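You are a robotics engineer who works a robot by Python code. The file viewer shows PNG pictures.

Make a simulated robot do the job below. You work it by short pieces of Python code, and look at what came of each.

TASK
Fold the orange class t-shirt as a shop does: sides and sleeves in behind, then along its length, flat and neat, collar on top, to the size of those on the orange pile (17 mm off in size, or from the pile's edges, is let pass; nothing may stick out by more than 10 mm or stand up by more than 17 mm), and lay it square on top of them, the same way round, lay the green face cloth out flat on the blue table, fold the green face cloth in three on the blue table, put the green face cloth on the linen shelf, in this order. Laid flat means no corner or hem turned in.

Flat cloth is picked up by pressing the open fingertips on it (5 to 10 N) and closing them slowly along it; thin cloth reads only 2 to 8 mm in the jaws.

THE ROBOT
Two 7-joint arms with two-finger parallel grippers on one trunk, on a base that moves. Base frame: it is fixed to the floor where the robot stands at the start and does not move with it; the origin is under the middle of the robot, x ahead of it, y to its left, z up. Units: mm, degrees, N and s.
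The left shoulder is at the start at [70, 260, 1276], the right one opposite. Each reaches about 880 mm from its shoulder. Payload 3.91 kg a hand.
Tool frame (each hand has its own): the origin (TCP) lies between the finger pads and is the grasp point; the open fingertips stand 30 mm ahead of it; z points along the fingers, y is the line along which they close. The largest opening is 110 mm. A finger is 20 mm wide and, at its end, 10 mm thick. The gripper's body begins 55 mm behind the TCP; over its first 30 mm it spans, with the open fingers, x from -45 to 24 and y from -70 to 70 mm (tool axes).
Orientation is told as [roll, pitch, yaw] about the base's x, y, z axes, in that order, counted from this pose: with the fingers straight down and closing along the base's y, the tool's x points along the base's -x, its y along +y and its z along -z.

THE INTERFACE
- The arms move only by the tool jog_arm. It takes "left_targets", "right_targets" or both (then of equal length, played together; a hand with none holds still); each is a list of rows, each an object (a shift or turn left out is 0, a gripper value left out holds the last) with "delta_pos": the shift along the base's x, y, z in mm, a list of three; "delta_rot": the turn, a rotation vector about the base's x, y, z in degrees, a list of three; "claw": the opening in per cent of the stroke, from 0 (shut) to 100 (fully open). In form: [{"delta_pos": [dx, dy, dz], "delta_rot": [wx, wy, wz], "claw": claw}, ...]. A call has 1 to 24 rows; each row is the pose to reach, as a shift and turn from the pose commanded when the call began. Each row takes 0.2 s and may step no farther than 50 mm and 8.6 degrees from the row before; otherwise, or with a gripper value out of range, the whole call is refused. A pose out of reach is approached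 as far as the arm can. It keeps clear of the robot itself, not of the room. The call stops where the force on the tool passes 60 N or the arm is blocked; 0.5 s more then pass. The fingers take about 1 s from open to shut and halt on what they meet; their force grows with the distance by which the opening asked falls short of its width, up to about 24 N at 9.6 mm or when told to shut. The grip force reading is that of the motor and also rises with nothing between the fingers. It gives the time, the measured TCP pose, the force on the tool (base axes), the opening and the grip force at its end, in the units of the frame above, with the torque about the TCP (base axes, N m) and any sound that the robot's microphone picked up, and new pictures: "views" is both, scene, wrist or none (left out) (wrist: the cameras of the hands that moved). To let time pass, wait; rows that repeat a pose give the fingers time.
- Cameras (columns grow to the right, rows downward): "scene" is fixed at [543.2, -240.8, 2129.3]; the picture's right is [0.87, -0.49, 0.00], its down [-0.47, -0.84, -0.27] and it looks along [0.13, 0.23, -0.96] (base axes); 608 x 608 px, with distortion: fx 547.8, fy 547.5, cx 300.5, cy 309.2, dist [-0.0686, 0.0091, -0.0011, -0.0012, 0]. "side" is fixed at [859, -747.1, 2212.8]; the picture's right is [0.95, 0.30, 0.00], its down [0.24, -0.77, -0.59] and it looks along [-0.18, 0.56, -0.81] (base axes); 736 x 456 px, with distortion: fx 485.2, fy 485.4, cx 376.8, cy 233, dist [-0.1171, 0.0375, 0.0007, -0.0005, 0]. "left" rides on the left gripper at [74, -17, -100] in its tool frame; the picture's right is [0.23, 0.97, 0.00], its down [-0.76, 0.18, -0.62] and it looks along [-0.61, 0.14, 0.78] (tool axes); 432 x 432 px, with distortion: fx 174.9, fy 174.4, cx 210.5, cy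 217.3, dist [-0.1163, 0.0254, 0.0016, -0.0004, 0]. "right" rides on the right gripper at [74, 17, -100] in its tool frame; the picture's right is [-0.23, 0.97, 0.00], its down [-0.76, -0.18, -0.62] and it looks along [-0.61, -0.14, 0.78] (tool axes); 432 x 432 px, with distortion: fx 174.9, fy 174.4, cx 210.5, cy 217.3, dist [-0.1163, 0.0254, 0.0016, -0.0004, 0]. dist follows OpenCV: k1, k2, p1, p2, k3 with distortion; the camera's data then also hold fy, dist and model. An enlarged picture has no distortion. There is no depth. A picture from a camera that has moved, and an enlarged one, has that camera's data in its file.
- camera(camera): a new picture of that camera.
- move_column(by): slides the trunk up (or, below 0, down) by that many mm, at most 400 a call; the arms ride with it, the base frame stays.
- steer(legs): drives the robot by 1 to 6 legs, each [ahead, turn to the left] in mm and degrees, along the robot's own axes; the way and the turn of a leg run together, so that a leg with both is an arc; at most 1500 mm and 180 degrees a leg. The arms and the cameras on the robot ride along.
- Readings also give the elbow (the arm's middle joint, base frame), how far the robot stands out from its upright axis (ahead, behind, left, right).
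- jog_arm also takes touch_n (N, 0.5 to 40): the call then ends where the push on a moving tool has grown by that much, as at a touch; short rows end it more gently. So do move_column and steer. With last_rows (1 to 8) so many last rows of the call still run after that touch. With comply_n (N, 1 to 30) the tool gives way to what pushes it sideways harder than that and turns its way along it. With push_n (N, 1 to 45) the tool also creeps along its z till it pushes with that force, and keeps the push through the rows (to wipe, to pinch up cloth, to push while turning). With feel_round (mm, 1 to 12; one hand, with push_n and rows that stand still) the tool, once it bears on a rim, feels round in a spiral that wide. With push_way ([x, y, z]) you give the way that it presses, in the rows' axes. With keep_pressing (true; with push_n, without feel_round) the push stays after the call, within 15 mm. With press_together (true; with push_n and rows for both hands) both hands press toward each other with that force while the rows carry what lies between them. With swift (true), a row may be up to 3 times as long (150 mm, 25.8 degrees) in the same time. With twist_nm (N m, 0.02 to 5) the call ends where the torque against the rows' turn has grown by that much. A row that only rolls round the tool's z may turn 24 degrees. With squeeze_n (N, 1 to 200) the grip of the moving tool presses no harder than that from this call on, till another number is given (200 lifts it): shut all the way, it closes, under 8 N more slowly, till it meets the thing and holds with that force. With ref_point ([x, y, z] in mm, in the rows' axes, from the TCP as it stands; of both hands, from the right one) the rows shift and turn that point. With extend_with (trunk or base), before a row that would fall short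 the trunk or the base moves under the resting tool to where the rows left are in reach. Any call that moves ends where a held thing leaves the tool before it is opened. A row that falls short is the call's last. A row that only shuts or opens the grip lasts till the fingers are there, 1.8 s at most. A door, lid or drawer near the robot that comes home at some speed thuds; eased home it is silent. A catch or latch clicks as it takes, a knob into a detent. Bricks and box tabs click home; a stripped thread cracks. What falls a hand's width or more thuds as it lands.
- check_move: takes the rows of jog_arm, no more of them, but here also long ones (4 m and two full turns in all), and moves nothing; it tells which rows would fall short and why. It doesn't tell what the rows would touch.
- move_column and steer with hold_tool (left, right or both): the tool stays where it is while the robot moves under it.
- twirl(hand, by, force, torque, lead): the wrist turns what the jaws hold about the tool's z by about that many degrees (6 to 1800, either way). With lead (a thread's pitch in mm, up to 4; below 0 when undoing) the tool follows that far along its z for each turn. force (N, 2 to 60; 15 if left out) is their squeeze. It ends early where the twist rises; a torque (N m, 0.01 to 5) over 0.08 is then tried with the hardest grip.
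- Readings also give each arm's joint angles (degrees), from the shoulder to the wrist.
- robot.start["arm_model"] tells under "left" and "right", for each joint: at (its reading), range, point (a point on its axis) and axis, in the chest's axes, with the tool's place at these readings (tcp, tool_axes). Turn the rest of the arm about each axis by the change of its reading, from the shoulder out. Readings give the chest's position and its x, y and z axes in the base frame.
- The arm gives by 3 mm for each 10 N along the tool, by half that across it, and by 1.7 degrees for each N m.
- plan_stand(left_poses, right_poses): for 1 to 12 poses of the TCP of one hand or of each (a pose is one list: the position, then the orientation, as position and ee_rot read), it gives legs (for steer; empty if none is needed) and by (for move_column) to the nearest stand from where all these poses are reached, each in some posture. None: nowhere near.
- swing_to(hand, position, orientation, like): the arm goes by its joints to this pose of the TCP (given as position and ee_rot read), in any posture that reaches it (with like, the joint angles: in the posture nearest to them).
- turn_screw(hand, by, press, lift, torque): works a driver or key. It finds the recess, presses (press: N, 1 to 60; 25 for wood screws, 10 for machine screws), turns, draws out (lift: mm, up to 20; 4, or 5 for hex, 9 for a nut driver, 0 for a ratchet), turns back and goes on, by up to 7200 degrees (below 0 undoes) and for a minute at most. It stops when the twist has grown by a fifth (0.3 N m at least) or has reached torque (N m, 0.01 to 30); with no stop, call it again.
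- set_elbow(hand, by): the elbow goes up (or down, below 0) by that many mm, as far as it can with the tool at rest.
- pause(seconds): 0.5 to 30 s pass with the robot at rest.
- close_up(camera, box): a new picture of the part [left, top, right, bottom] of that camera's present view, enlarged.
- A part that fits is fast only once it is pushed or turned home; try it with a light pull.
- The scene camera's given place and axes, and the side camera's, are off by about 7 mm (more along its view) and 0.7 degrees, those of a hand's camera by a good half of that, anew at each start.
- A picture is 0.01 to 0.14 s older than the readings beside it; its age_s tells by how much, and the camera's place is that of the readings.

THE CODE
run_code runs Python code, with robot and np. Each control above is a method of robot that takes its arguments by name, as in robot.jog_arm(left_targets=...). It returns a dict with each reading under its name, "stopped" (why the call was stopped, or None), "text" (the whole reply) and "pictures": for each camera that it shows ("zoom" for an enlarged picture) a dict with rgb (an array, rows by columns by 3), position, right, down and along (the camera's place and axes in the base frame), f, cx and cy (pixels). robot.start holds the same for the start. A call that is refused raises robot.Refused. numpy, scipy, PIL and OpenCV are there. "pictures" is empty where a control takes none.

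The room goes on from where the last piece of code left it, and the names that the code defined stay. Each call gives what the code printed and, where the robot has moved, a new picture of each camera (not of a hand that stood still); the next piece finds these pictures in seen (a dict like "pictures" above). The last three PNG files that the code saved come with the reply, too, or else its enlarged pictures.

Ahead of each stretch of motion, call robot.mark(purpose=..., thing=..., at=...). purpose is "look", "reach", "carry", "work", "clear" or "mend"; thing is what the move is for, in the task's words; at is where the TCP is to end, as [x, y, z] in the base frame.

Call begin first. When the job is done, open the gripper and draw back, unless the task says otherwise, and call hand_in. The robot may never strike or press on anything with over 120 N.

Request:
begin()

```text
The code runs in /workdir/runs/start0.
time: 0.0
left_position: [526.4, 351.2, 1405.3]
left_ee_rot: [0.0, 0.0, -0.1]
left_force: [0.0, 0.0, 0.0]
left_wrist_torque: [0.0, 0.0, 0.0]
left_opening: 110.0
left_grasp_force: 0.0
left_joint angles: [150.4, 2.3, 145.4, 65.6, 83.7, 75.3, -128.4]
left_elbow: [278.0, 293.0, 1592.0]
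right_position: [308.6, -68.9, 1318.0]
right_ee_rot: [0.0, 0.0, 0.1]
right_force: [0.0, 0.0, 0.0]
right_wrist_torque: [0.0, 0.0, 0.0]
right_opening: 110.0
right_grasp_force: 0.1
right_joint angles: [146.4, 15.3, -89.9, 122.5, -66.1, 52.8, -150.8]
right_elbow: [276.0, -330.0, 1587.0]
trunk travel left (down, up): [-786.0, 154.0]
robot x, y, heading: [-2.2, 1.7, -0.1]
stands out: [580.0, 280.0, 470.0, 390.0]
chest position: [0.3, 0.1, 1275.9]
chest axes: [[1.0, 0.0, -0.0002], [0.0, 1.0, -0.0001], [0.0002, 0.0001, 1.0]]
at 0 s; pictures: scene, right, left, side
```

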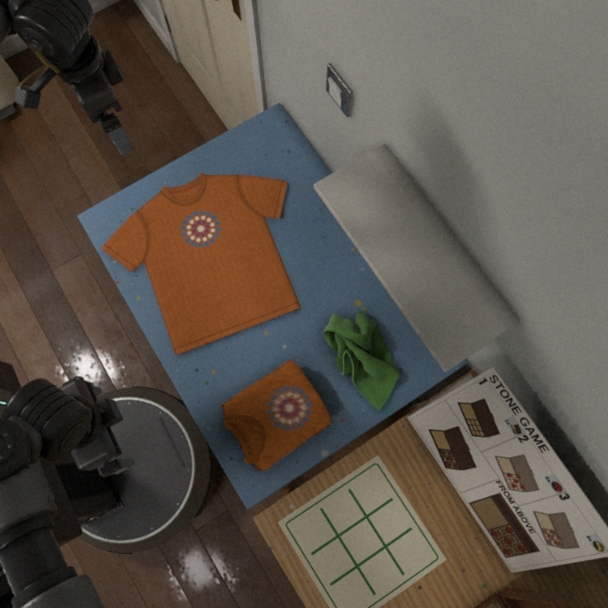

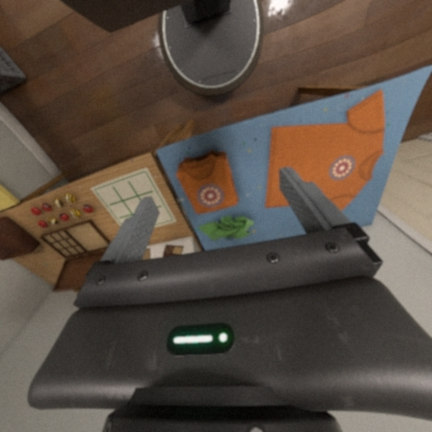

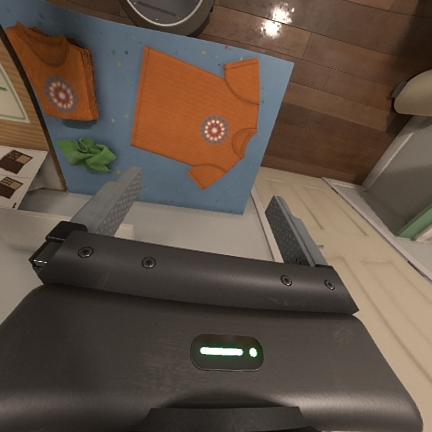

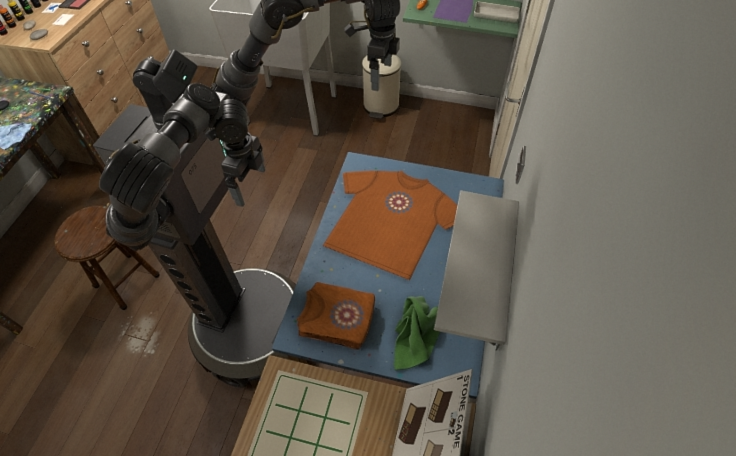

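```python
import json
print(robot.start.keys())
for k,v in robot.start['pictures'].items():
    print(k,{a:(b if a!='rgb' else b.shape) for a,b in v.items()})
print(robot.start['arm_model'])
r=robot.close_up(camera='scene',box=[70,130,330,390])
r=robot.close_up(camera='scene',box=[200,300,420,520])
r=robot.close_up(camera='side',box=[260,140,540,400])
print({a:(b if a!='rgb' else b.shape) for a,b in r['pictures']['zoom'].items()})
```

```text
dict_keys(['stopped', 'text', 'time', 'left_position', 'left_ee_rot', 'left_force', 'left_wrist_torque', 'left_opening', 'left_grasp_force', 'left_joint angles', 'left_elbow', 'right_position', 'right_ee_rot', 'right_force', 'right_wrist_torque', 'right_opening', 'right_grasp_force', 'right_joint angles', 'right_elbow', 'trunk travel left (down, up)', 'robot x, y, heading', 'stands out', 'chest position', 'chest axes', 'pictures', 'arm_model'])
scene {'position': array([ 543.2, -240.8, 2129.3]), 'right': array([ 0.8728, -0.4881,  0.    ]), 'down': array([-0.4706, -0.8414, -0.2657]), 'along': array([ 0.1297,  0.2319, -0.964 ]), 'f': 547.8, 'cx': 300.5, 'cy': 309.2, 'fy': 547.5, 'dist': array([-0.0686,  0.0091, -0.0011, -0.0012,  0.    ]), 'model': 'radial', 'age_s': 0.105, 'rgb': (608, 608, 3)}
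right {'position': array([ 234.7,  -52. , 1419.1]), 'right': array([0.2255, 0.9743, 0.0014]), 'down': array([ 0.761 , -0.177 ,  0.6242]), 'along': array([ 0.6084, -0.1397, -0.7812]), 'f': 174.9, 'cx': 210.5, 'cy': 217.3, 'fy': 174.4, 'dist': array([-0.1163,  0.0254,  0.0016, -0.0004,  0.    ]), 'model': 'radial', 'age_s': 0.093, 'rgb': (432, 432, 3)}
left {'position': array([ 453.7,  334.1, 1505.3]), 'right': array([-2.257e-01,  9.742e-01, -9.000e-04]), 'down': array([0.7609, 0.1769, 0.6243]), 'along': array([ 0.6083,  0.1402, -0.7812]), 'f': 174.9, 'cx': 210.5, 'cy': 217.3, 'fy': 174.4, 'dist': array([-0.1163,  0.0254,  0.0016, -0.0004,  0.    ]), 'model': 'radial', 'age_s': 0.099, 'rgb': (432, 432, 3)}
side {'position': array([ 859. , -747.1, 2212.8]), 'right': array([0.954 , 0.2998, 0.    ]), 'down': array([ 0.2427, -0.7723, -0.587 ]), 'along': array([-0.176 ,  0.56  , -0.8096]), 'f': 485.2, 'cx': 376.8, 'cy': 233.0, 'fy': 485.4, 'dist': array([-0.1171,  0.0375,  0.0007, -0.0005,  0.    ]), 'model': 'radial', 'age_s': 0.12, 'rgb': (456, 736, 3)}
{'left': {'at': [150.43, 2.26, 145.44, 65.56, 83.7, 75.3, -128.39], 'range': [[-66.0, 170.0], [-23.0, 147.0], [-147.0, 147.0], [2.0, 144.0], [-84.0, 84.0], [-115.0, 115.0], [-172.0, 172.0]], 'point': [[69.8, 187.7, 0.1], [69.8, 260.1, 0.1], [125.7, 264.5, 98.8], [278.2, 292.6, 315.8], [479.4, 410.0, 339.3], [525.8, 351.1, 319.7], [525.9, 351.0, 264.7]], 'axis': [[0.0, -1.0, -0.0001], [-0.8698, 0.0, 0.4933], [-0.4929, -0.0394, -0.8692], [-0.5095, 0.8229, 0.2516], [-0.1569, 0.1987, -0.9674], [0.785, 0.6195, -0.0001], [-0.0003, 0.0006, 1.0]], 'slides': [False, False, False, False, False, False, False], 'tcp': [525.9, 351.0, 129.7], 'tool_axes': [[-1.0, 0.002, -0.0003], [0.002, 1.0, -0.0006], [0.0003, -0.0006, -1.0]]}, 'right': {'at':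 [146.45, 15.33, -89.89, 122.46, -66.06, 52.81, -150.82], 'range': [[-66.0, 170.0], [-23.0, 147.0], [-147.0, 147.0], [2.0, 144.0], [-84.0, 84.0], [-115.0, 115.0], [-172.0, 172.0]], 'point': [[69.8, -187.9, 0.1], [69.8, -260.2, 0.1], [130.3, -290.3, 91.3], [275.9, -330.4, 311.1], [254.1, -99.5, 279.1], [308.1, -69.3, 232.2], [308.1, -69.2, 177.2]], 'axis': [[0.0, -1.0, -0.0001], [0.8335, 0.0, -0.5525], [0.5329, -0.2644, 0.8038], [-0.8338, -0.0019, 0.5521], [0.5271, 0.2945, 0.7971], [-0.4884, 0.8726, 0.0006], [0.0004, 0.0009, -1.0]], 'slides': [False, False, False, False, False, False, False], 'tcp': [308.1, -69.1, 42.2], 'tool_axes': [[-1.0, -0.001, -0.0004], [-0.001, 1.0, 0.0009], [0.0004, 0.0009, -1.0]]}}
{'position': array([ 859. , -747.1, 2212.8]), 'right': array([0.954 , 0.2998, 0.    ]), 'down': array([ 0.2427, -0.7723, -0.587 ]), 'along': array([-0.176 ,  0.56  , -0.8096]), 'f': 828.6, 'cx': 326.4, 'cy': 161.7, 'age_s': 0.12, 'rgb': (454, 736, 3)}
at 0 s; pictures: 002_zoom.png, 003_zoom.png, 004_zoom.png
```

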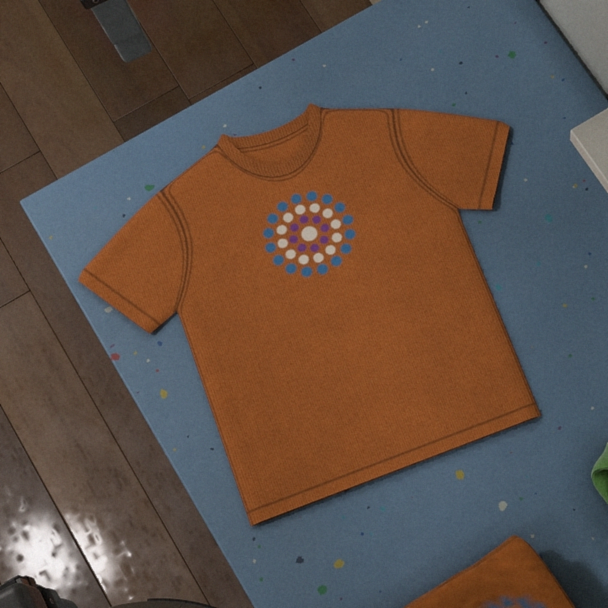

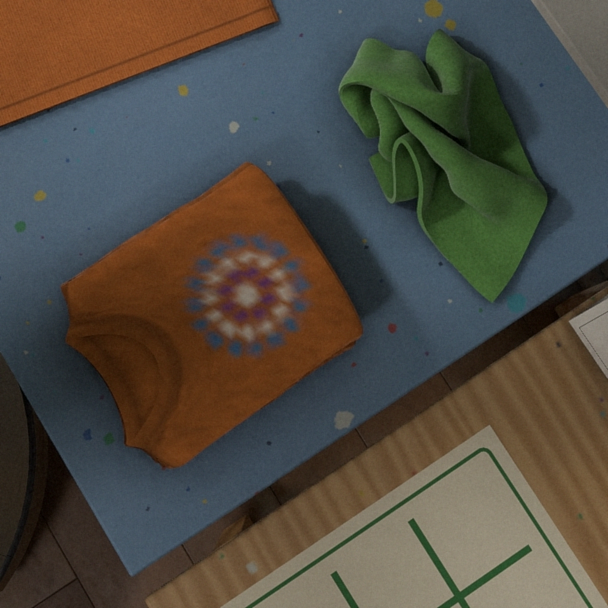

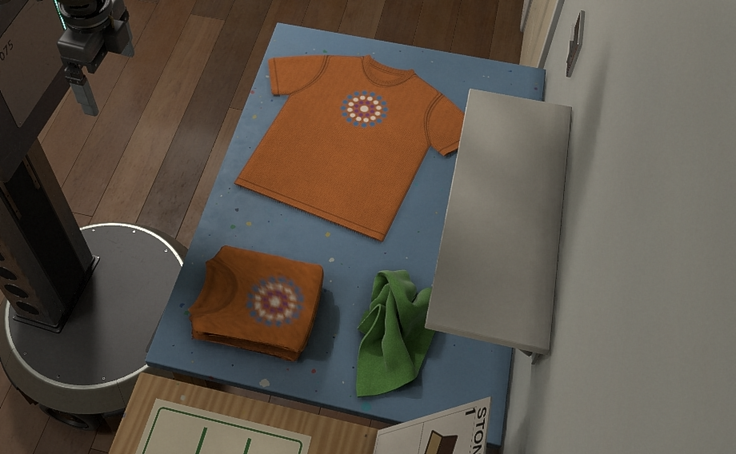

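```python
import cv2
from PIL import Image
np.set_printoptions(precision=1,suppress=True)
def Kd(p):
    K=np.array([[p['f'],0,p['cx']],[0,p.get('fy',p['f']),p['cy']],[0,0,1.]])
    d=np.array(p.get('dist',[0,0,0,0,0]),float)
    return K,d
def Rm(p):
    R=np.array([p['right'],p['down'],p['along']],float)
    u,s,vt=np.linalg.svd(R); return u@vt
def ray(p,uv):
    K,d=Kd(p)
    n=cv2.undistortPointsIter(np.array([[uv]],float),K,d,None,None,(3,100,1e-10))[0,0]
    v=Rm(p).T@np.array([n[0],n[1],1.]); return np.array(p['position'],float),v/np.linalg.norm(v)
def onz(p,uv,z):
    o,v=ray(p,uv); return o+v*(z-o[2])/v[2]
def proj(p,P):
    P=np.atleast_2d(np.array(P,float)); K,d=Kd(p)
    c=(P-p['position'])@Rm(p).T
    x=c[:,0]/c[:,2]; y=c[:,1]/c[:,2]; r2=x*x+y*y
    rad=1+d[0]*r2+d[1]*r2*r2+d[4]*r2**3
    xd=x*rad+2*d[2]*x*y+d[3]*(r2+2*x*x); yd=y*rad+d[2]*(r2+2*y*y)+2*d[3]*x*y
    out=np.stack([K[0,0]*xd+K[0,2],K[1,1]*yd+K[1,2]],1)
    out[c[:,2]<=1]=-1e4
    return out
def tri(*obs):
    A=np.zeros((3,3));b=np.zeros(3);rs=[]
    for p,uv in obs:
        o,v=ray(p,uv);M=np.eye(3)-np.outer(v,v);A+=M;b+=M@o;rs.append((o,M))
    X=np.linalg.solve(A,b); return X,[round(float(np.linalg.norm(M@(X-o))),1) for o,M in rs]
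S0=robot.start['pictures']
sc,sd,lf,rt=S0['scene'],S0['side'],S0['left'],S0['right']
print('tbl near-left',tri((sc,(78,215)),(sd,(347,152)),(lf,(294,61))))
print('tbl far-left',tri((sc,(280,103)),(sd,(503,178)),(lf,(243,214))))
print('tbl near-right',tri((sc,(247,508)),(sd,(273,349)),(rt,(156,150))))
print('hem L',tri((sc,(176,354)),(sd,(324,247)),(lf,(145,46)),(rt,(272,127))))
print('hem R',tri((sc,(300,307)),(sd,(410,278)),(lf,(131,146)),(rt,(267,207))))
print('print',tri((sc,(201,229)),(sd,(399,202)),(lf,(214,130)),(rt,(342,167))))
print('pile print',tri((sc,(290,407)),(sd,(347,315)),(lf,(60,94)),(rt,(210,195))))
print('shelf a',tri((sc,(314,185)),(sd,(460,191))))
print('shelf b',tri((sc,(446,370)),(sd,(435,330))))
print('shelf c',tri((sc,(385,144)),(sd,(519,200))))
print('shelf d',tri((sc,(518,321)),(sd,(503,342))))
```

```text
tbl near-left (array([324.7, 569.3, 827.7]), [14.0, 8.1, 7.3])
tbl far-left (array([950.8, 622.3, 810.5]), [13.6, 4.5, 12.9])
tbl near-right (array([ 377.4, -282.6,  790.3]), [6.2, 4.0, 2.5])
hem L (array([391. , 118.7, 806.4]), [10.9, 6.0, 8.6, 5.1])
hem R (array([714.3,  80.1, 812. ]), [7.8, 2.6, 9.9, 11.1])
print (array([589.5, 386.9, 809.1]), [12.0, 1.1, 9.8, 9.5])
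pile print (array([ 568.8, -133.8,  864.1]), [12.0, 4.5, 12.3, 6.3])
shelf a (array([ 816.4,  196.3, 1162.7]), [3.8, 3.8])
shelf b (array([ 848.2, -235.8, 1142.5]), [3.8, 3.8])
shelf c (array([ 982.1,  201.9, 1175.5]), [2.4, 2.4])
shelf d (array([1008.9, -226.3, 1159.6]), [4.7, 4.7])
at 0 s; pictures: none, as the robot has not moved
```

```python
def zoom(cam,box):
    return robot.close_up(camera=cam,box=[int(b) for b in box])['pictures']['zoom']
def ortho(p,z,x0,x1,y0,y1,s=1.0):
    # image: up = +x, left = +y
    xs=np.arange(x1,x0,-1/s); ys=np.arange(y1,y0,-1/s)
    Y,X=np.meshgrid(ys,xs)
    P=np.stack([X.ravel(),Y.ravel(),np.full(X.size,z,float)],1)
    uv=proj(p,P).reshape(X.shape+(2,)).astype(np.float32)
    im=cv2.remap(p['rgb'],uv[...,0],uv[...,1],cv2.INTER_CUBIC)
    m=(uv[...,0]>=1)&(uv[...,0]<=p['rgb'].shape[1]-2)&(uv[...,1]>=1)&(uv[...,1]<=p['rgb'].shape[0]-2)
    return im,m
def grid(im,x0,x1,y0,y1,s=1.0,step=50,lab=100):
    im=im.copy(); ov=im.copy()
    for x in np.arange(np.ceil(x0/step)*step,x1,step):
        r=int(round((x1-x)*s)); cv2.line(ov,(0,r),(im.shape[1],r),(255,255,255),1)
    for y in np.arange(np.ceil(y0/step)*step,y1,step):
        c=int(round((y1-y)*s)); cv2.line(ov,(c,0),(c,im.shape[0]),(255,255,255),1)
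    im=cv2.addWeighted(im,0.78,ov,0.22,0)
    for x in np.arange(np.ceil(x0/lab)*lab,x1,lab):
        r=int(round((x1-x)*s)); cv2.putText(im,'%d'%x,(2,r-2),0,0.4,(255,255,0),1)
    for y in np.arange(np.ceil(y0/lab)*lab,y1,lab):
        c=int(round((y1-y)*s)); cv2.putText(im,'%d'%y,(c+2,12),0,0.4,(255,255,0),1)
    return im
def save(im,name):
    Image.fromarray(im).save(name)
def mosaic(pics,z,x0,x1,y0,y1,s=1.0):
    out=None
    for p in pics:
        im,m=ortho(p,z,x0,x1,y0,y1,s)
        if out is None: out=np.zeros_like(im)
        out[m]=im[m]
    return out
ZS=[zoom('scene',b) for b in ([60,90,260,290],[200,90,400,290],[90,230,290,430],[250,230,450,430],[180,340,380,540],[310,280,510,480])]
ZD=[zoom('side',b) for b in ([310,140,430,214],[400,140,520,214],[300,200,420,274],[380,200,500,274],[265,260,385,334],[370,260,490,334],[265,320,385,394],[370,320,490,394])]
ZL=[zoom('left',b) for b in ([150,20,310,180],[0,0,160,160],[130,100,270,240],[20,80,160,220])]
ZR=[zoom('right',b) for b in ([150,120,290,260],[270,60,430,220])]
B=(280,1020,-330,680)
save(grid(mosaic([sc]+ZS,810,*B),*B),'o_sc.png')
save(grid(mosaic([sd]+ZD,810,*B),*B),'o_sd.png')
save(grid(mosaic([lf]+ZL,810,*B),*B),'o_lf.png')
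```

```text
at 0 s; pictures: o_sc.png, o_sd.png, o_lf.png
```

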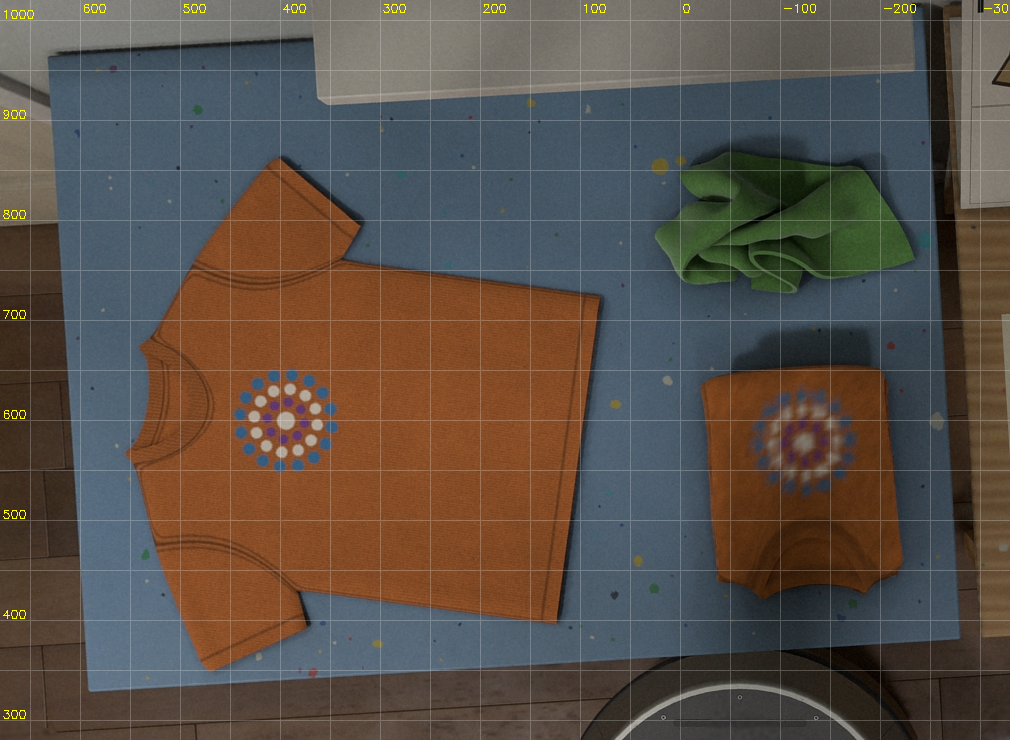

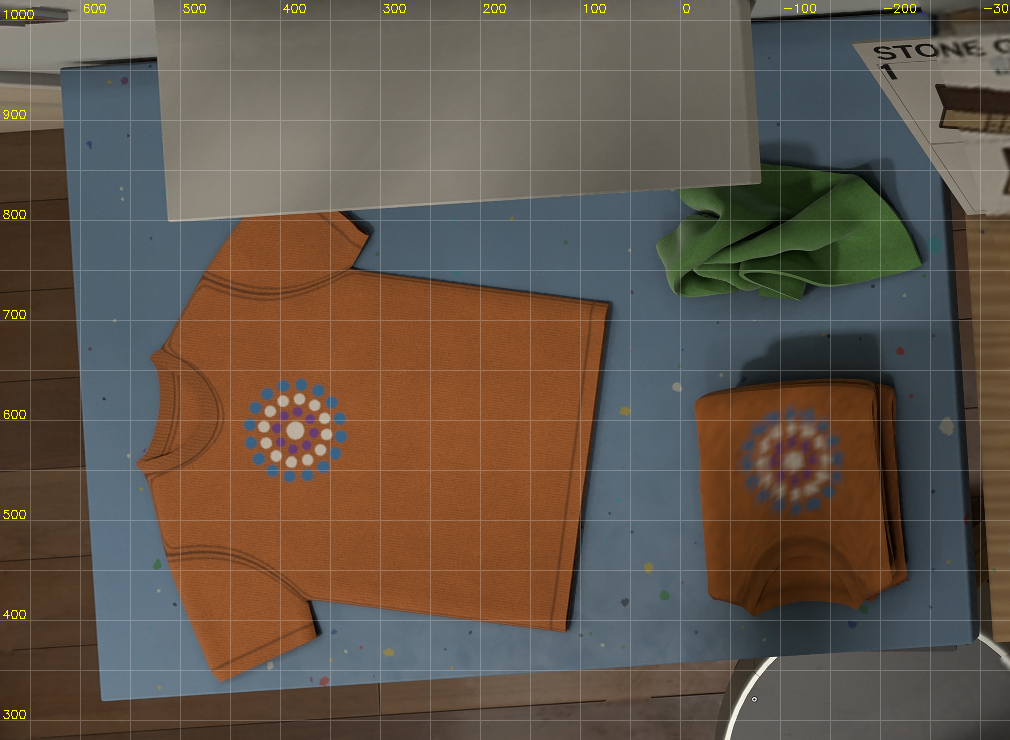

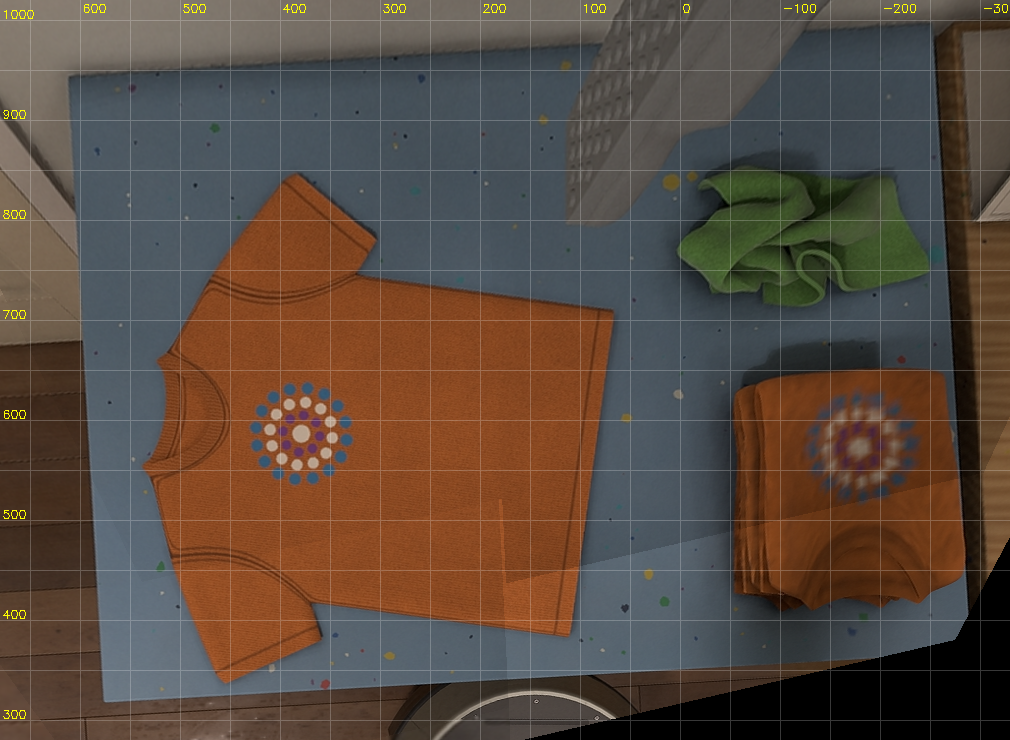

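```python
save(grid(mosaic([rt]+ZR,810,*B),*B),'o_rt.png')
def tipspts(pos,sgn):
    P=[]
    for dx in (-10,10):
        for dy in (55,65):
            P.append(np.array(pos)+[dx,sgn*dy,-30])
    return np.array(P)
def mark(p,P,col=(255,0,0)):
    im=p['rgb'].copy()
    for u in proj(p,P): cv2.circle(im,(int(round(u[0])),int(round(u[1]))),2,col,-1)
    return im
LP=robot.start['left_position'];RP=robot.start['right_position']
PL=np.vstack([tipspts(LP,1),tipspts(LP,-1)]);PR=np.vstack([tipspts(RP,1),tipspts(RP,-1)])
F1=zoom('scene',[70,70,170,170]);F2=zoom('scene',[60,410,160,510])
F3=zoom('side',[320,50,440,124]);F4=zoom('side',[180,150,300,224])
save(np.hstack([mark(F1,PL),mark(F2,PR)]),'f1.png')
save(np.vstack([mark(F3,PL),mark(F4,PR)]),'f2.png')
print(proj(F1,PL),proj(F2,PR),proj(F3,PL),proj(F4,PR))
```

```text
[[134.1 214.7]
 [119.6 187.3]
 [201.3 184. ]
 [186.7 156.8]
 [298.7 526.1]
 [314.1 555.3]
 [367.3 493.6]
 [382.9 522.6]] [[187.6 -24.3]
 [172.4 -58.1]
 [258.2 -62. ]
 [242.8 -95.6]
 [360.7 359.9]
 [377.  396.1]
 [433.  319.7]
 [449.5 355.6]] [[387.6 103.3]
 [393.7  91.4]
 [427.4 110.8]
 [433.2  98.9]
 [317.9 241. ]
 [311.3 254.2]
 [359.3 249.2]
 [352.8 262.5]] [[472.8 141.1]
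 [482.8 125.1]
 [514.6 151.2]
 [524.4 135.1]
 [356.5 326.6]
 [345.3 344.4]
 [400.  337.7]
 [389.  355.7]]
at 0 s; pictures: o_rt.png, f1.png, f2.png
```

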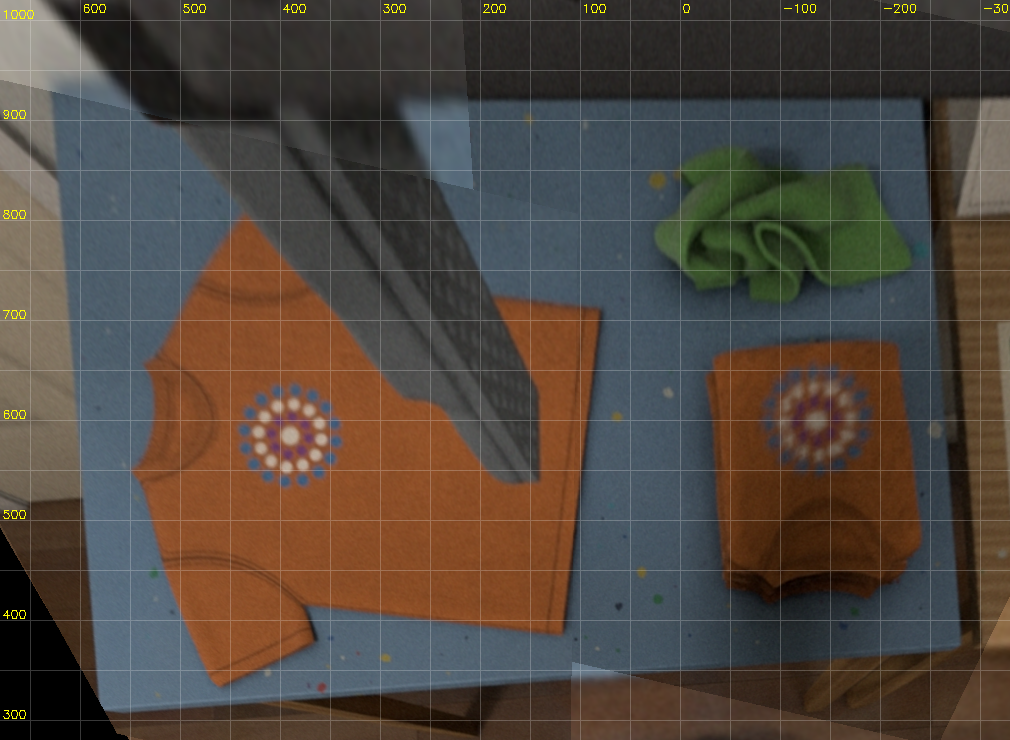

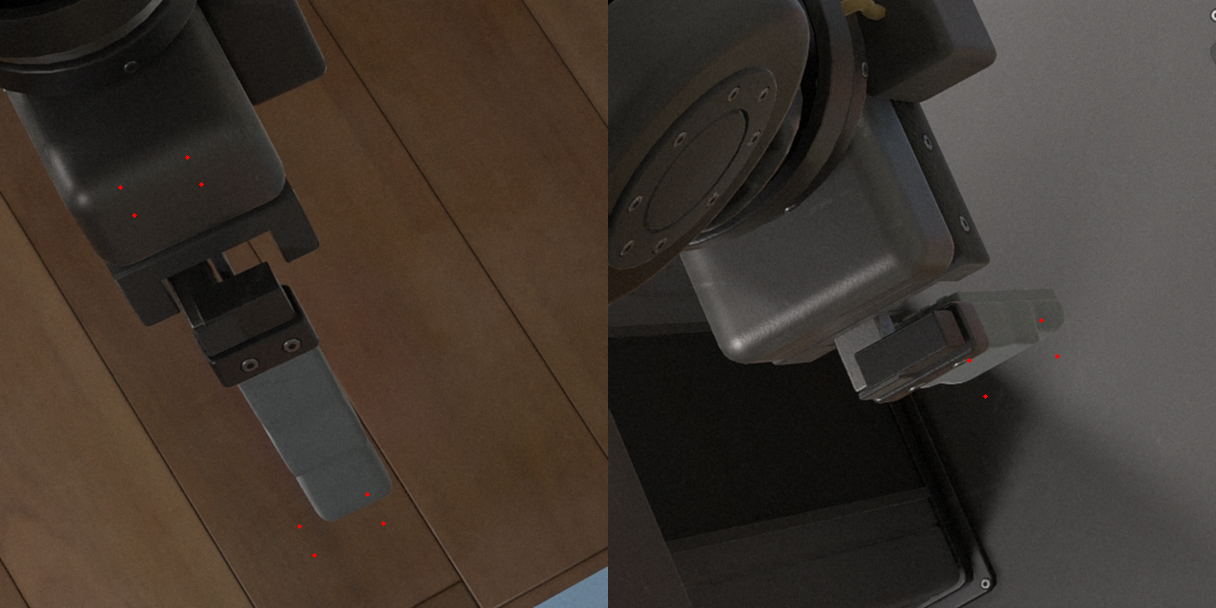

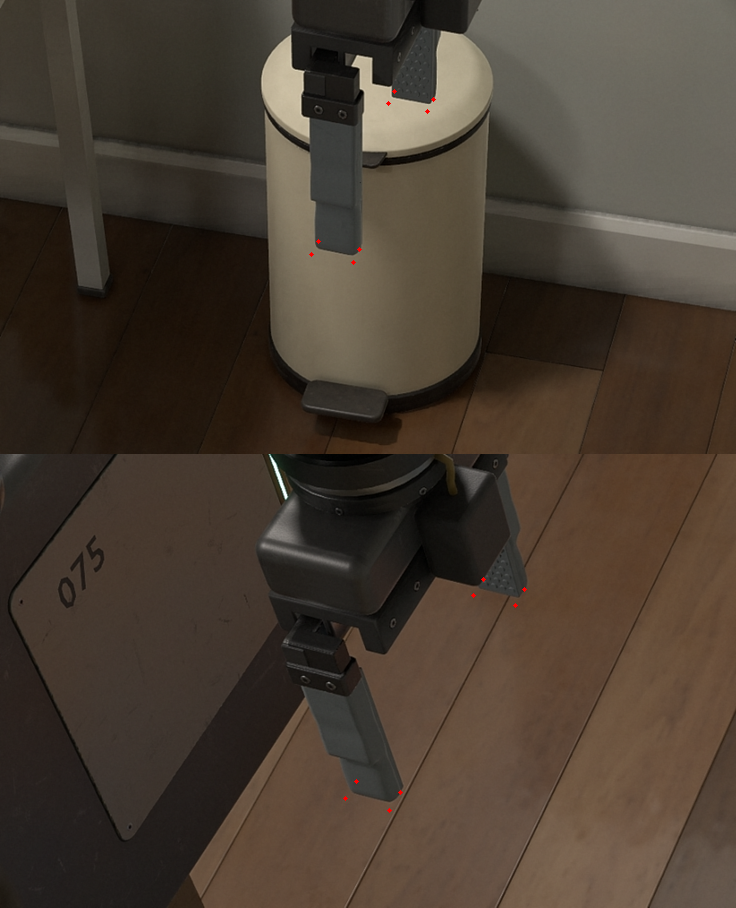

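```python
from scipy.optimize import least_squares
from scipy.spatial.transform import Rotation as Rot
def w(c,r): return np.array([1020.-r,680.-c,810.])
obs={ 'scene':dict(g1=(197,110),pu=(113,69),y1=(531,103),yb=(660,166),w1=(667,380),y2=(615,404),y3=(638,561),g2=(654,589),dk=(614,595),y4=(378,644),r1=(312,673),g3=(145,554),r2=(891,345),bl=(841,617),pr=(286,421),w2=(937,421)),
'side':dict(pu=(124,80),w1=(677,387),y2=(625,411),y3=(649,568),g2=(664,595),dk=(625,602),y4=(389,652),r1=(323,681),g3=(157,564),r2=(900,351),bl=(852,624),pr=(295,430),w2=(947,427)),
'left':dict(g1=(215,128),pu=(132,88),y1=(543,120),yb=(671,182),w1=(678,394),y2=(627,418),y3=(649,574),g2=(664,601),dk=(625,608),y4=(390,656),r1=(325,684),g3=(161,567),r2=(901,359),bl=(852,631),pr=(301,434)),
'right':dict(y1=(528,119),yb=(657,180),w1=(668,392),y2=(617,417),y3=(641,572),g2=(658,599),dk=(618,606),y4=(385,658),r1=(321,687),g3=(154,572),bl=(843,625),pr=(290,435),w2=(935,430))}
names=list(obs['scene'].keys())
cams=['scene','side','left','right']
def corr(p,c):
    # c: 3 shift (camera axes, mm) + 3 rotvec (camera axes, deg)
    q=dict(p);R=Rm(p)
    q['position']=np.array(p['position'])+R.T@c[:3]
    R2=Rot.from_rotvec(np.radians(c[3:])).as_matrix().T@R
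    q['right'],q['down'],q['along']=R2
    return q
# generic observation lists
MO=[] # (cam, pic, name, uv, sigma mm)
for cn in cams:
    for n,cr in obs[cn].items():
        MO.append((cn,S0[cn],n,proj(S0[cn],w(*cr))[0],1.0))
AO=[('scene',F1,np.array(LP)+[0,-65,-30],(358,509),1.5),('scene',F2,np.array(RP)+[10,-65,-30],(456,326),2.0),
    ('side',F3,np.array(LP)+[0,-65,-30],(336,252.5),1.5),('side',F3,np.array(LP)+[0,55,-30],(412,100.5),1.5),('side',F4,np.array(RP)+[0,-65,-30],(374,343.5),1.5)]
ZT=[None]
def BA():
    def unpack(x): return {cn:x[6*i:6*i+6] for i,cn in enumerate(cams)},x[24],{n:x[25+2*i:27+2*i] for i,n in enumerate(names)}
    def res(x):
        C,z,pts=unpack(x);r=[]
        for cn in cams:
            s=(1 if cn in('scene','side') else 0.55)
            r+=list(C[cn][:3]/(np.array([5,5,9])*s))+list(C[cn][3:]/(0.5*s))
        for cn,p,n,uv,sg in MO:
            q=corr(p,C[cn]);X=np.array([*pts[n],z+(4 if n=='pr' else 0)])
            d=np.linalg.norm(X-q['position']); r+=list((proj(q,X)[0]-uv)*d/p['f']/sg)
        for cn,p,X,uv,sg in AO:
            q=corr(p,C[cn]);d=np.linalg.norm(X-q['position']); r+=list((proj(q,X)[0]-np.array(uv))*d/p['f']/sg)
        if ZT[0] is not None: r.append((z-ZT[0])/0.7)
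        return np.array(r)
    x0=np.concatenate([np.zeros(24),[810]]+[P0[n] for n in names])
    s=least_squares(res,x0);C,z,pts=unpack(s.x)
    cov=np.linalg.inv(s.jac.T@s.jac)
    print('z',z,'+-',cov[24,24]**.5,'rms',np.sqrt(np.mean(s.fun**2)),'xy sd',np.sqrt(np.diag(cov))[25:29])
    for cn in cams: print(cn,np.round(C[cn],2).tolist())
    return C,z,pts,s
P0={n:w(*obs['scene'][n])[:2] for n in names}
CC,zt,PTS,sol=BA()
print({n:np.round(v,1).tolist() for n,v in PTS.items()})
def cz(cam,box): return corr(zoom(cam,box),CC[cam])
save(grid(mosaic([corr(p,CC['scene']) for p in [sc]+ZS],zt,*B),*B),'o_sc.png')
```

```text
z 800.4968924933833 +- 3.492182577508372 rms 0.399944819569772 xy sd [2.2 2.9 2.3 3.2]
scene [0.71, -1.83, 0.33, -0.6, -0.21, -0.24]
side [-1.87, 1.03, 0.98, -0.05, 0.01, -0.04]
left [1.71, 0.05, 0.79, -0.16, 0.45, -0.1]
right [-2.36, 0.38, -1.43, 0.15, -0.53, 0.29]
{'g1': [898.8, 475.8], 'pu': [939.2, 560.2], 'y1': [908.1, 143.2], 'yb': [845.8, 13.5], 'w1': [631.2, 5.1], 'y2': [606.6, 57.0], 'y3': [449.0, 33.7], 'g2': [421.7, 17.9], 'dk': [414.6, 57.6], 'y4': [364.3, 294.6], 'r1': [335.4, 360.2], 'g3': [453.3, 527.4], 'r2': [667.6, -219.1], 'bl': [392.9, -171.0], 'pr': [588.2, 385.4], 'w2': [591.0, -266.3]}
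at 0 s; pictures: o_sc.png
```

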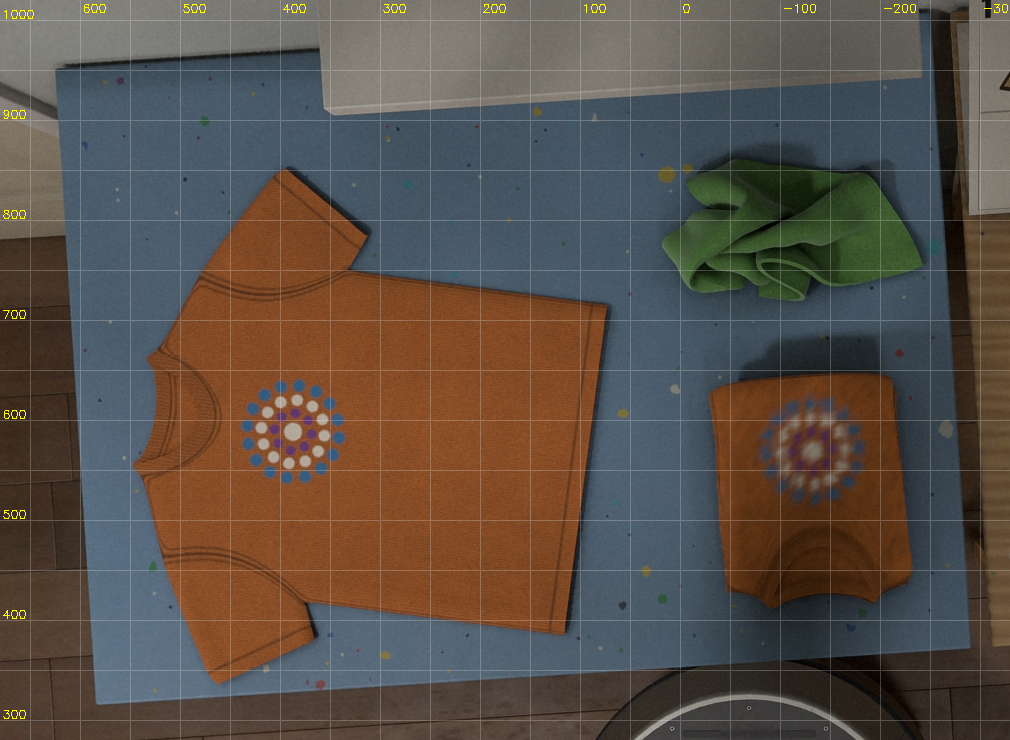

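```python
a=cz('scene',[210,345,345,480]);b=cz('side',[285,270,395,360]);c=cz('left',[0,15,120,135]);d=cz('right',[165,140,245,220])
def wpix(p,c_,r_,z): return proj(p,np.array([1020.-r_,680.-c_,z]))[0]
scC,sdC,lfC,rtC=[corr(S0[k],CC[k]) for k in cams]
print(tri((scC,wpix(sc,803,442,810)),(sdC,wpix(sd,793,460,810)),(lfC,wpix(lf,860,447,810)),(rtC,wpix(rt,816,420,810))))
for uv1,uv2 in [((314,185),(460,191)),((446,370),(435,330)),((385,144),(519,200)),((518,321),(503,342))]:
    print(tri((scC,uv1),(sdC,uv2)))
save(np.hstack([cv2.resize(c['rgb'],(648,648)),cv2.resize(d['rgb'],(648,648))]),'p2.png')
save(b['rgb'],'p1.png')
Bp=(380,700,-280,20)
save(grid(ortho(a,862,*Bp,s=2.5)[0],*Bp,s=2.5,step=20,lab=20),'p3.png')
```

```text
(array([ 568.8, -136.7,  856.6]), [0.7, 0.7, 0.4, 0.4])
(array([ 812.2,  194.3, 1156.9]), [0.1, 0.1])
(array([ 844.9, -239.3, 1140.9]), [1.0, 1.0])
(array([ 978.5,  201. , 1168.5]), [1.7, 1.7])
(array([1005.9, -228.9, 1156.2]), [2.0, 2.0])
at 0 s; pictures: p2.png, p1.png, p3.png
```

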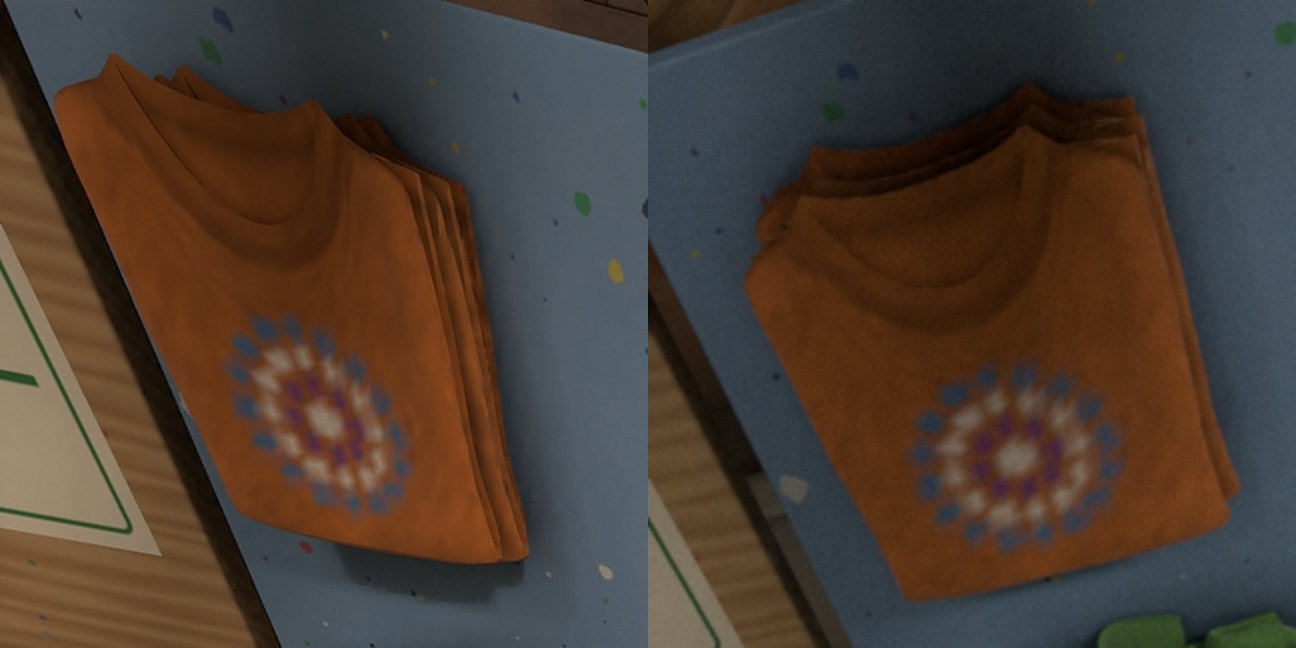

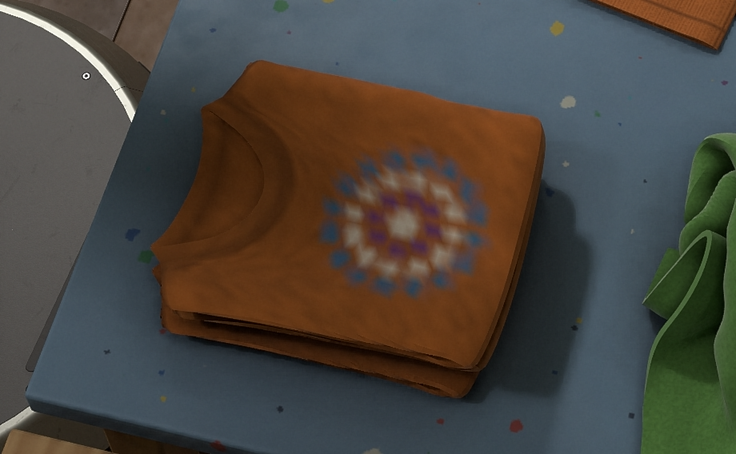

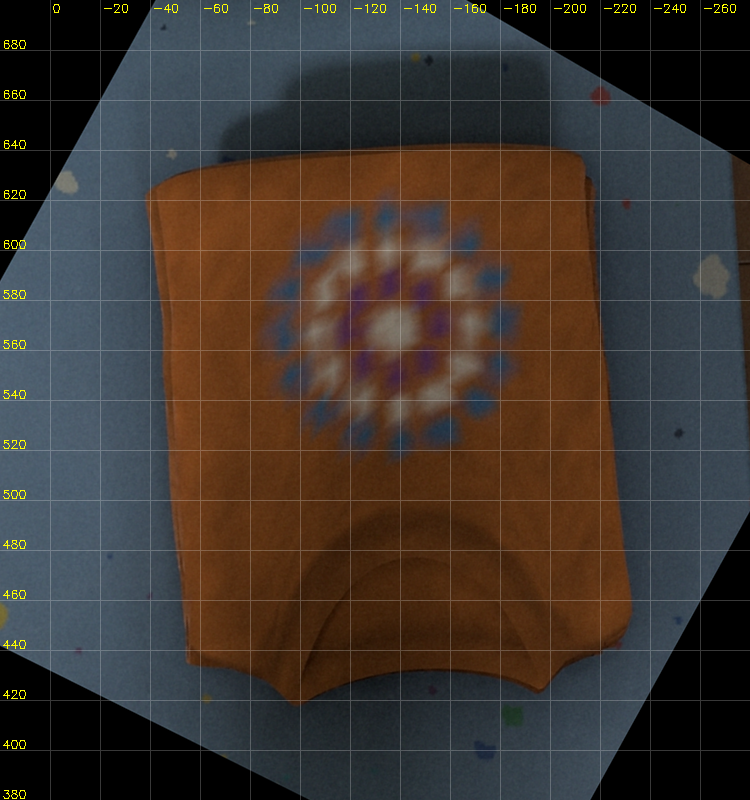

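```python
import time
a=cz('right',[120,0,400,200]);b=cz('side',[80,60,400,420]);c=cz('left',[200,100,280,180]);d=cz('side',[380,230,440,290])
save(a['rgb'],'p1.png');save(b['rgb'],'p2.png');save(np.hstack([cv2.resize(c['rgb'],(600,600)),cv2.resize(d['rgb'],(973,600))]),'p3.png')
```

```text
at 0 s; pictures: p1.png, p2.png, p3.png
```

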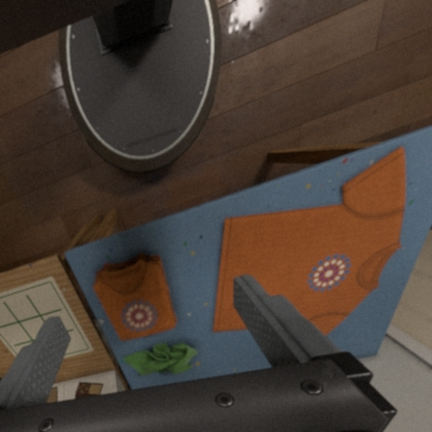

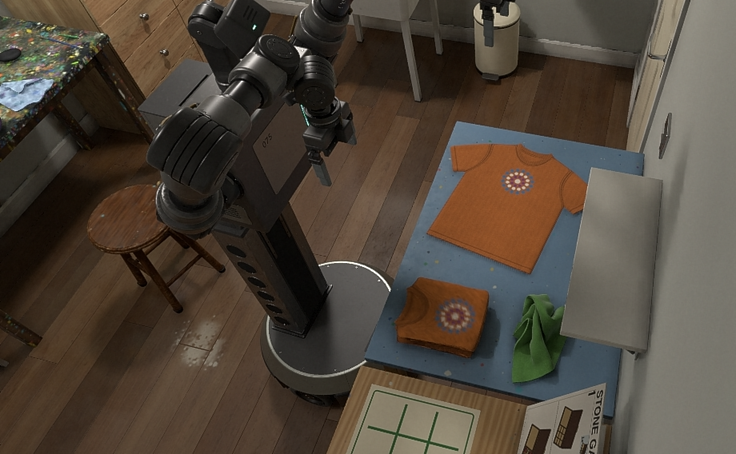

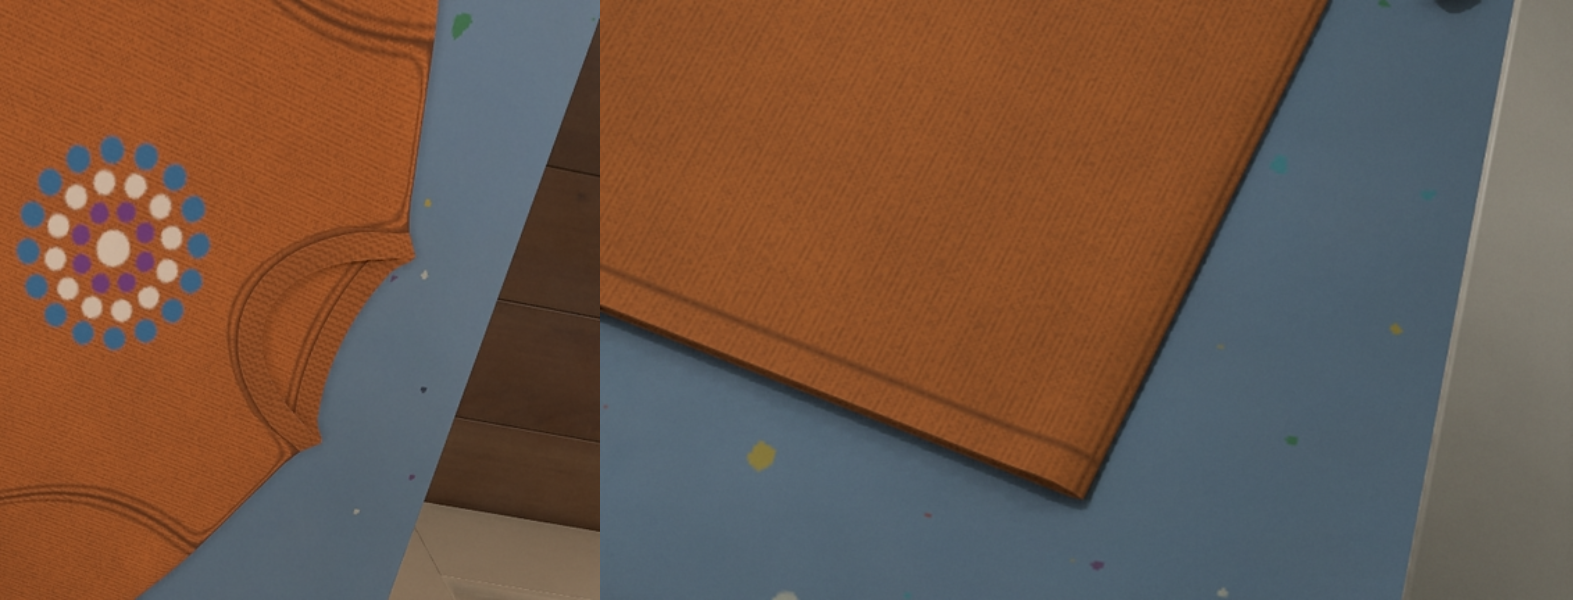

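```python
print('left sled foot',onz(a,(268,153),0),onz(a,(256,188),0))
print('right foot',onz(a,(116,212),0),onz(a,(104,214),0),onz(a,(118,232),0))
for z in (200,250,300): print(z,'disc front',onz(a,(143,170),z),onz(b,(322,262),z),onz(b,(265,350),z),'col',onz(a,(103,50),z),onz(a,(170,30),z),onz(b,(303,337),z),onz(b,(331,286),z))
print('col foot',tri((a,(103,50)),(b,(303,337))),tri((a,(170,30)),(b,(331,286))))
for x in (60,80,100,120):
    o,v=ray(b,(266,232)); print('chest bottom corner',o+v*(x-o[0])/v[0])
AM=robot.start['arm_model']
def fk(h,q,full=False):
    m=AM[h];R=np.eye(3);t=np.zeros(3);pts=[];axs=[]
    for i in range(7):
        ax=np.array(m['axis'][i]);ax=ax/np.linalg.norm(ax);p=np.array(m['point'][i])
        pts.append(R@p+t);axs.append(R@ax)
        Ri=Rot.from_rotvec(ax*np.radians(q[i]-m['at'][i])).as_matrix()
        t=R@(p-Ri@p)+t;R=R@Ri
    T=R@np.array(m['tcp'])+t;O=R@np.array(m['tool_axes']).T
    return (T,O,np.array(pts),np.array(axs)) if full else (T,O)
R0=np.diag([-1.,1,-1])
def eul2R(e): return Rot.from_euler('xyz',e,degrees=True).as_matrix()@R0
def R2eul(R): return Rot.from_matrix(R@R0.T).as_euler('xyz',degrees=True)
def Rz(d): return Rot.from_euler('z',d,degrees=True).as_matrix()
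def Rax(ax,d): ax=np.array(ax,float);return Rot.from_rotvec(ax/np.linalg.norm(ax)*np.radians(d)).as_matrix()
def ik(h,P,R,base,q0,it=80,margin=3):
    # base=(x,y,heading,chest z)
    Rb=Rz(base[2]);p=Rb.T@(np.array(P,float)-[base[0],base[1],base[3]]);Rt=Rb.T@R
    rg=np.array(AM[h]['range']);lo=rg[:,0]+margin;hi=rg[:,1]-margin;q=np.clip(np.array(q0,float),lo,hi)
    for k in range(it):
        T,O,pts,axs=fk(h,q,True)
        e=np.concatenate([p-T,200*Rot.from_matrix(Rt@O.T).as_rotvec()])
        if np.linalg.norm(e)<0.3:break
        J=np.vstack([np.cross(axs,T-pts).T,200*axs.T])
        free=np.ones(7,bool)
        for _ in range(3):
            Jf=J*free;dq=np.degrees(Jf.T@np.linalg.solve(Jf@Jf.T+100*np.eye(6),e))
            bad=((q<=lo+1e-6)&(dq<0))|((q>=hi-1e-6)&(dq>0))
            if not bad.any():break
            free&=~bad
        dq*=min(1,15/max(1e-9,np.abs(dq).max()));q=np.clip(q+dq,lo,hi)
    return q,np.linalg.norm(e)
for h in ('left','right'):
    T,O,pts,axs=fk(h,[0,0,0,0,0,0,0],True);print(h,T,O,pts,axs,sep='\n')
```

```text
left sled foot [351.4 535.9   0. ] [481.3 490.3   0. ]
right foot [ 417.3 -231.     0. ] [ 411.2 -296.6    0. ] [ 514.6 -249.2    0. ]
200 disc front [269.8 -50.3 200. ] [-168.   226.4  200. ] [-192.4 -178.7  200. ] col [ -73.8 -107.8  200. ] [-61.8 115.7 200. ] [-83.9 -90.6 200. ] [-82.7 136.9 200. ]
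250 disc front [268.3 -50.5 250. ] [-142.6  202.2  250. ] [-166.4 -192.9  250. ] col [ -61.2 -105.6  250. ] [-49.7 108.8 250. ] [ -60.5 -106.9  250. ] [-59.3 114.9 250. ]
300 disc front [266.8 -50.7 300. ] [-117.1  178.   300. ] [-140.3 -207.   300. ] col [ -48.6 -103.4  300. ] [-37.6 101.8 300. ] [ -37.1 -123.3  300. ] [-36.   92.9 300. ]
col foot (array([ -62.1, -105.8,  246.5]), [0.0, 0.0]) (array([-44.6, 103.7, 277.9]), [2.0, 2.0])
chest bottom corner [  60.  -121.   995.4]
chest bottom corner [  80.  -136.7 1025.9]
chest bottom corner [ 100.  -152.5 1056.4]
chest bottom corner [ 120.  -168.2 1086.9]
left
[  70.   260.2 -877.9]
[[-1.  0.  0.]
 [ 0.  1.  0.]
 [-0.  0. -1.]]
[[  69.8  187.7    0.1]
 [  69.8  260.1    0.1]
 [  69.9  260.  -113.4]
 [ 101.1  260.1 -378.3]
 [  70.1  260.1 -610.4]
 [  70.1  260.1 -687.9]
 [  70.   260.1 -742.9]]
[[ 0. -1. -0.]
 [ 1.  0.  0.]
 [-0. -0.  1.]
 [ 0. -1. -0.]
 [ 1. -0.  0.]
 [-0. -1. -0.]
 [-0. -0.  1.]]
right
[  69.9 -260.4 -878. ]
[[-1. -0.  0.]
 [-0.  1. -0.]
 [-0. -0. -1.]]
[[  69.8 -187.9    0.1]
 [  69.8 -260.2    0.1]
 [  69.8 -260.3 -113.4]
 [ 100.9 -260.3 -378.3]
 [  69.9 -260.3 -610.4]
 [  69.9 -260.3 -688. ]
 [  69.9 -260.3 -743. ]]
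[[ 0. -1. -0.]
 [-1. -0. -0.]
 [ 0.  0. -1.]
 [ 0. -1. -0.]
 [-1. -0. -0.]
 [ 0. -1.  0.]
 [ 0. -0. -1.]]
at 0 s; pictures: none, as the robot has not moved
```

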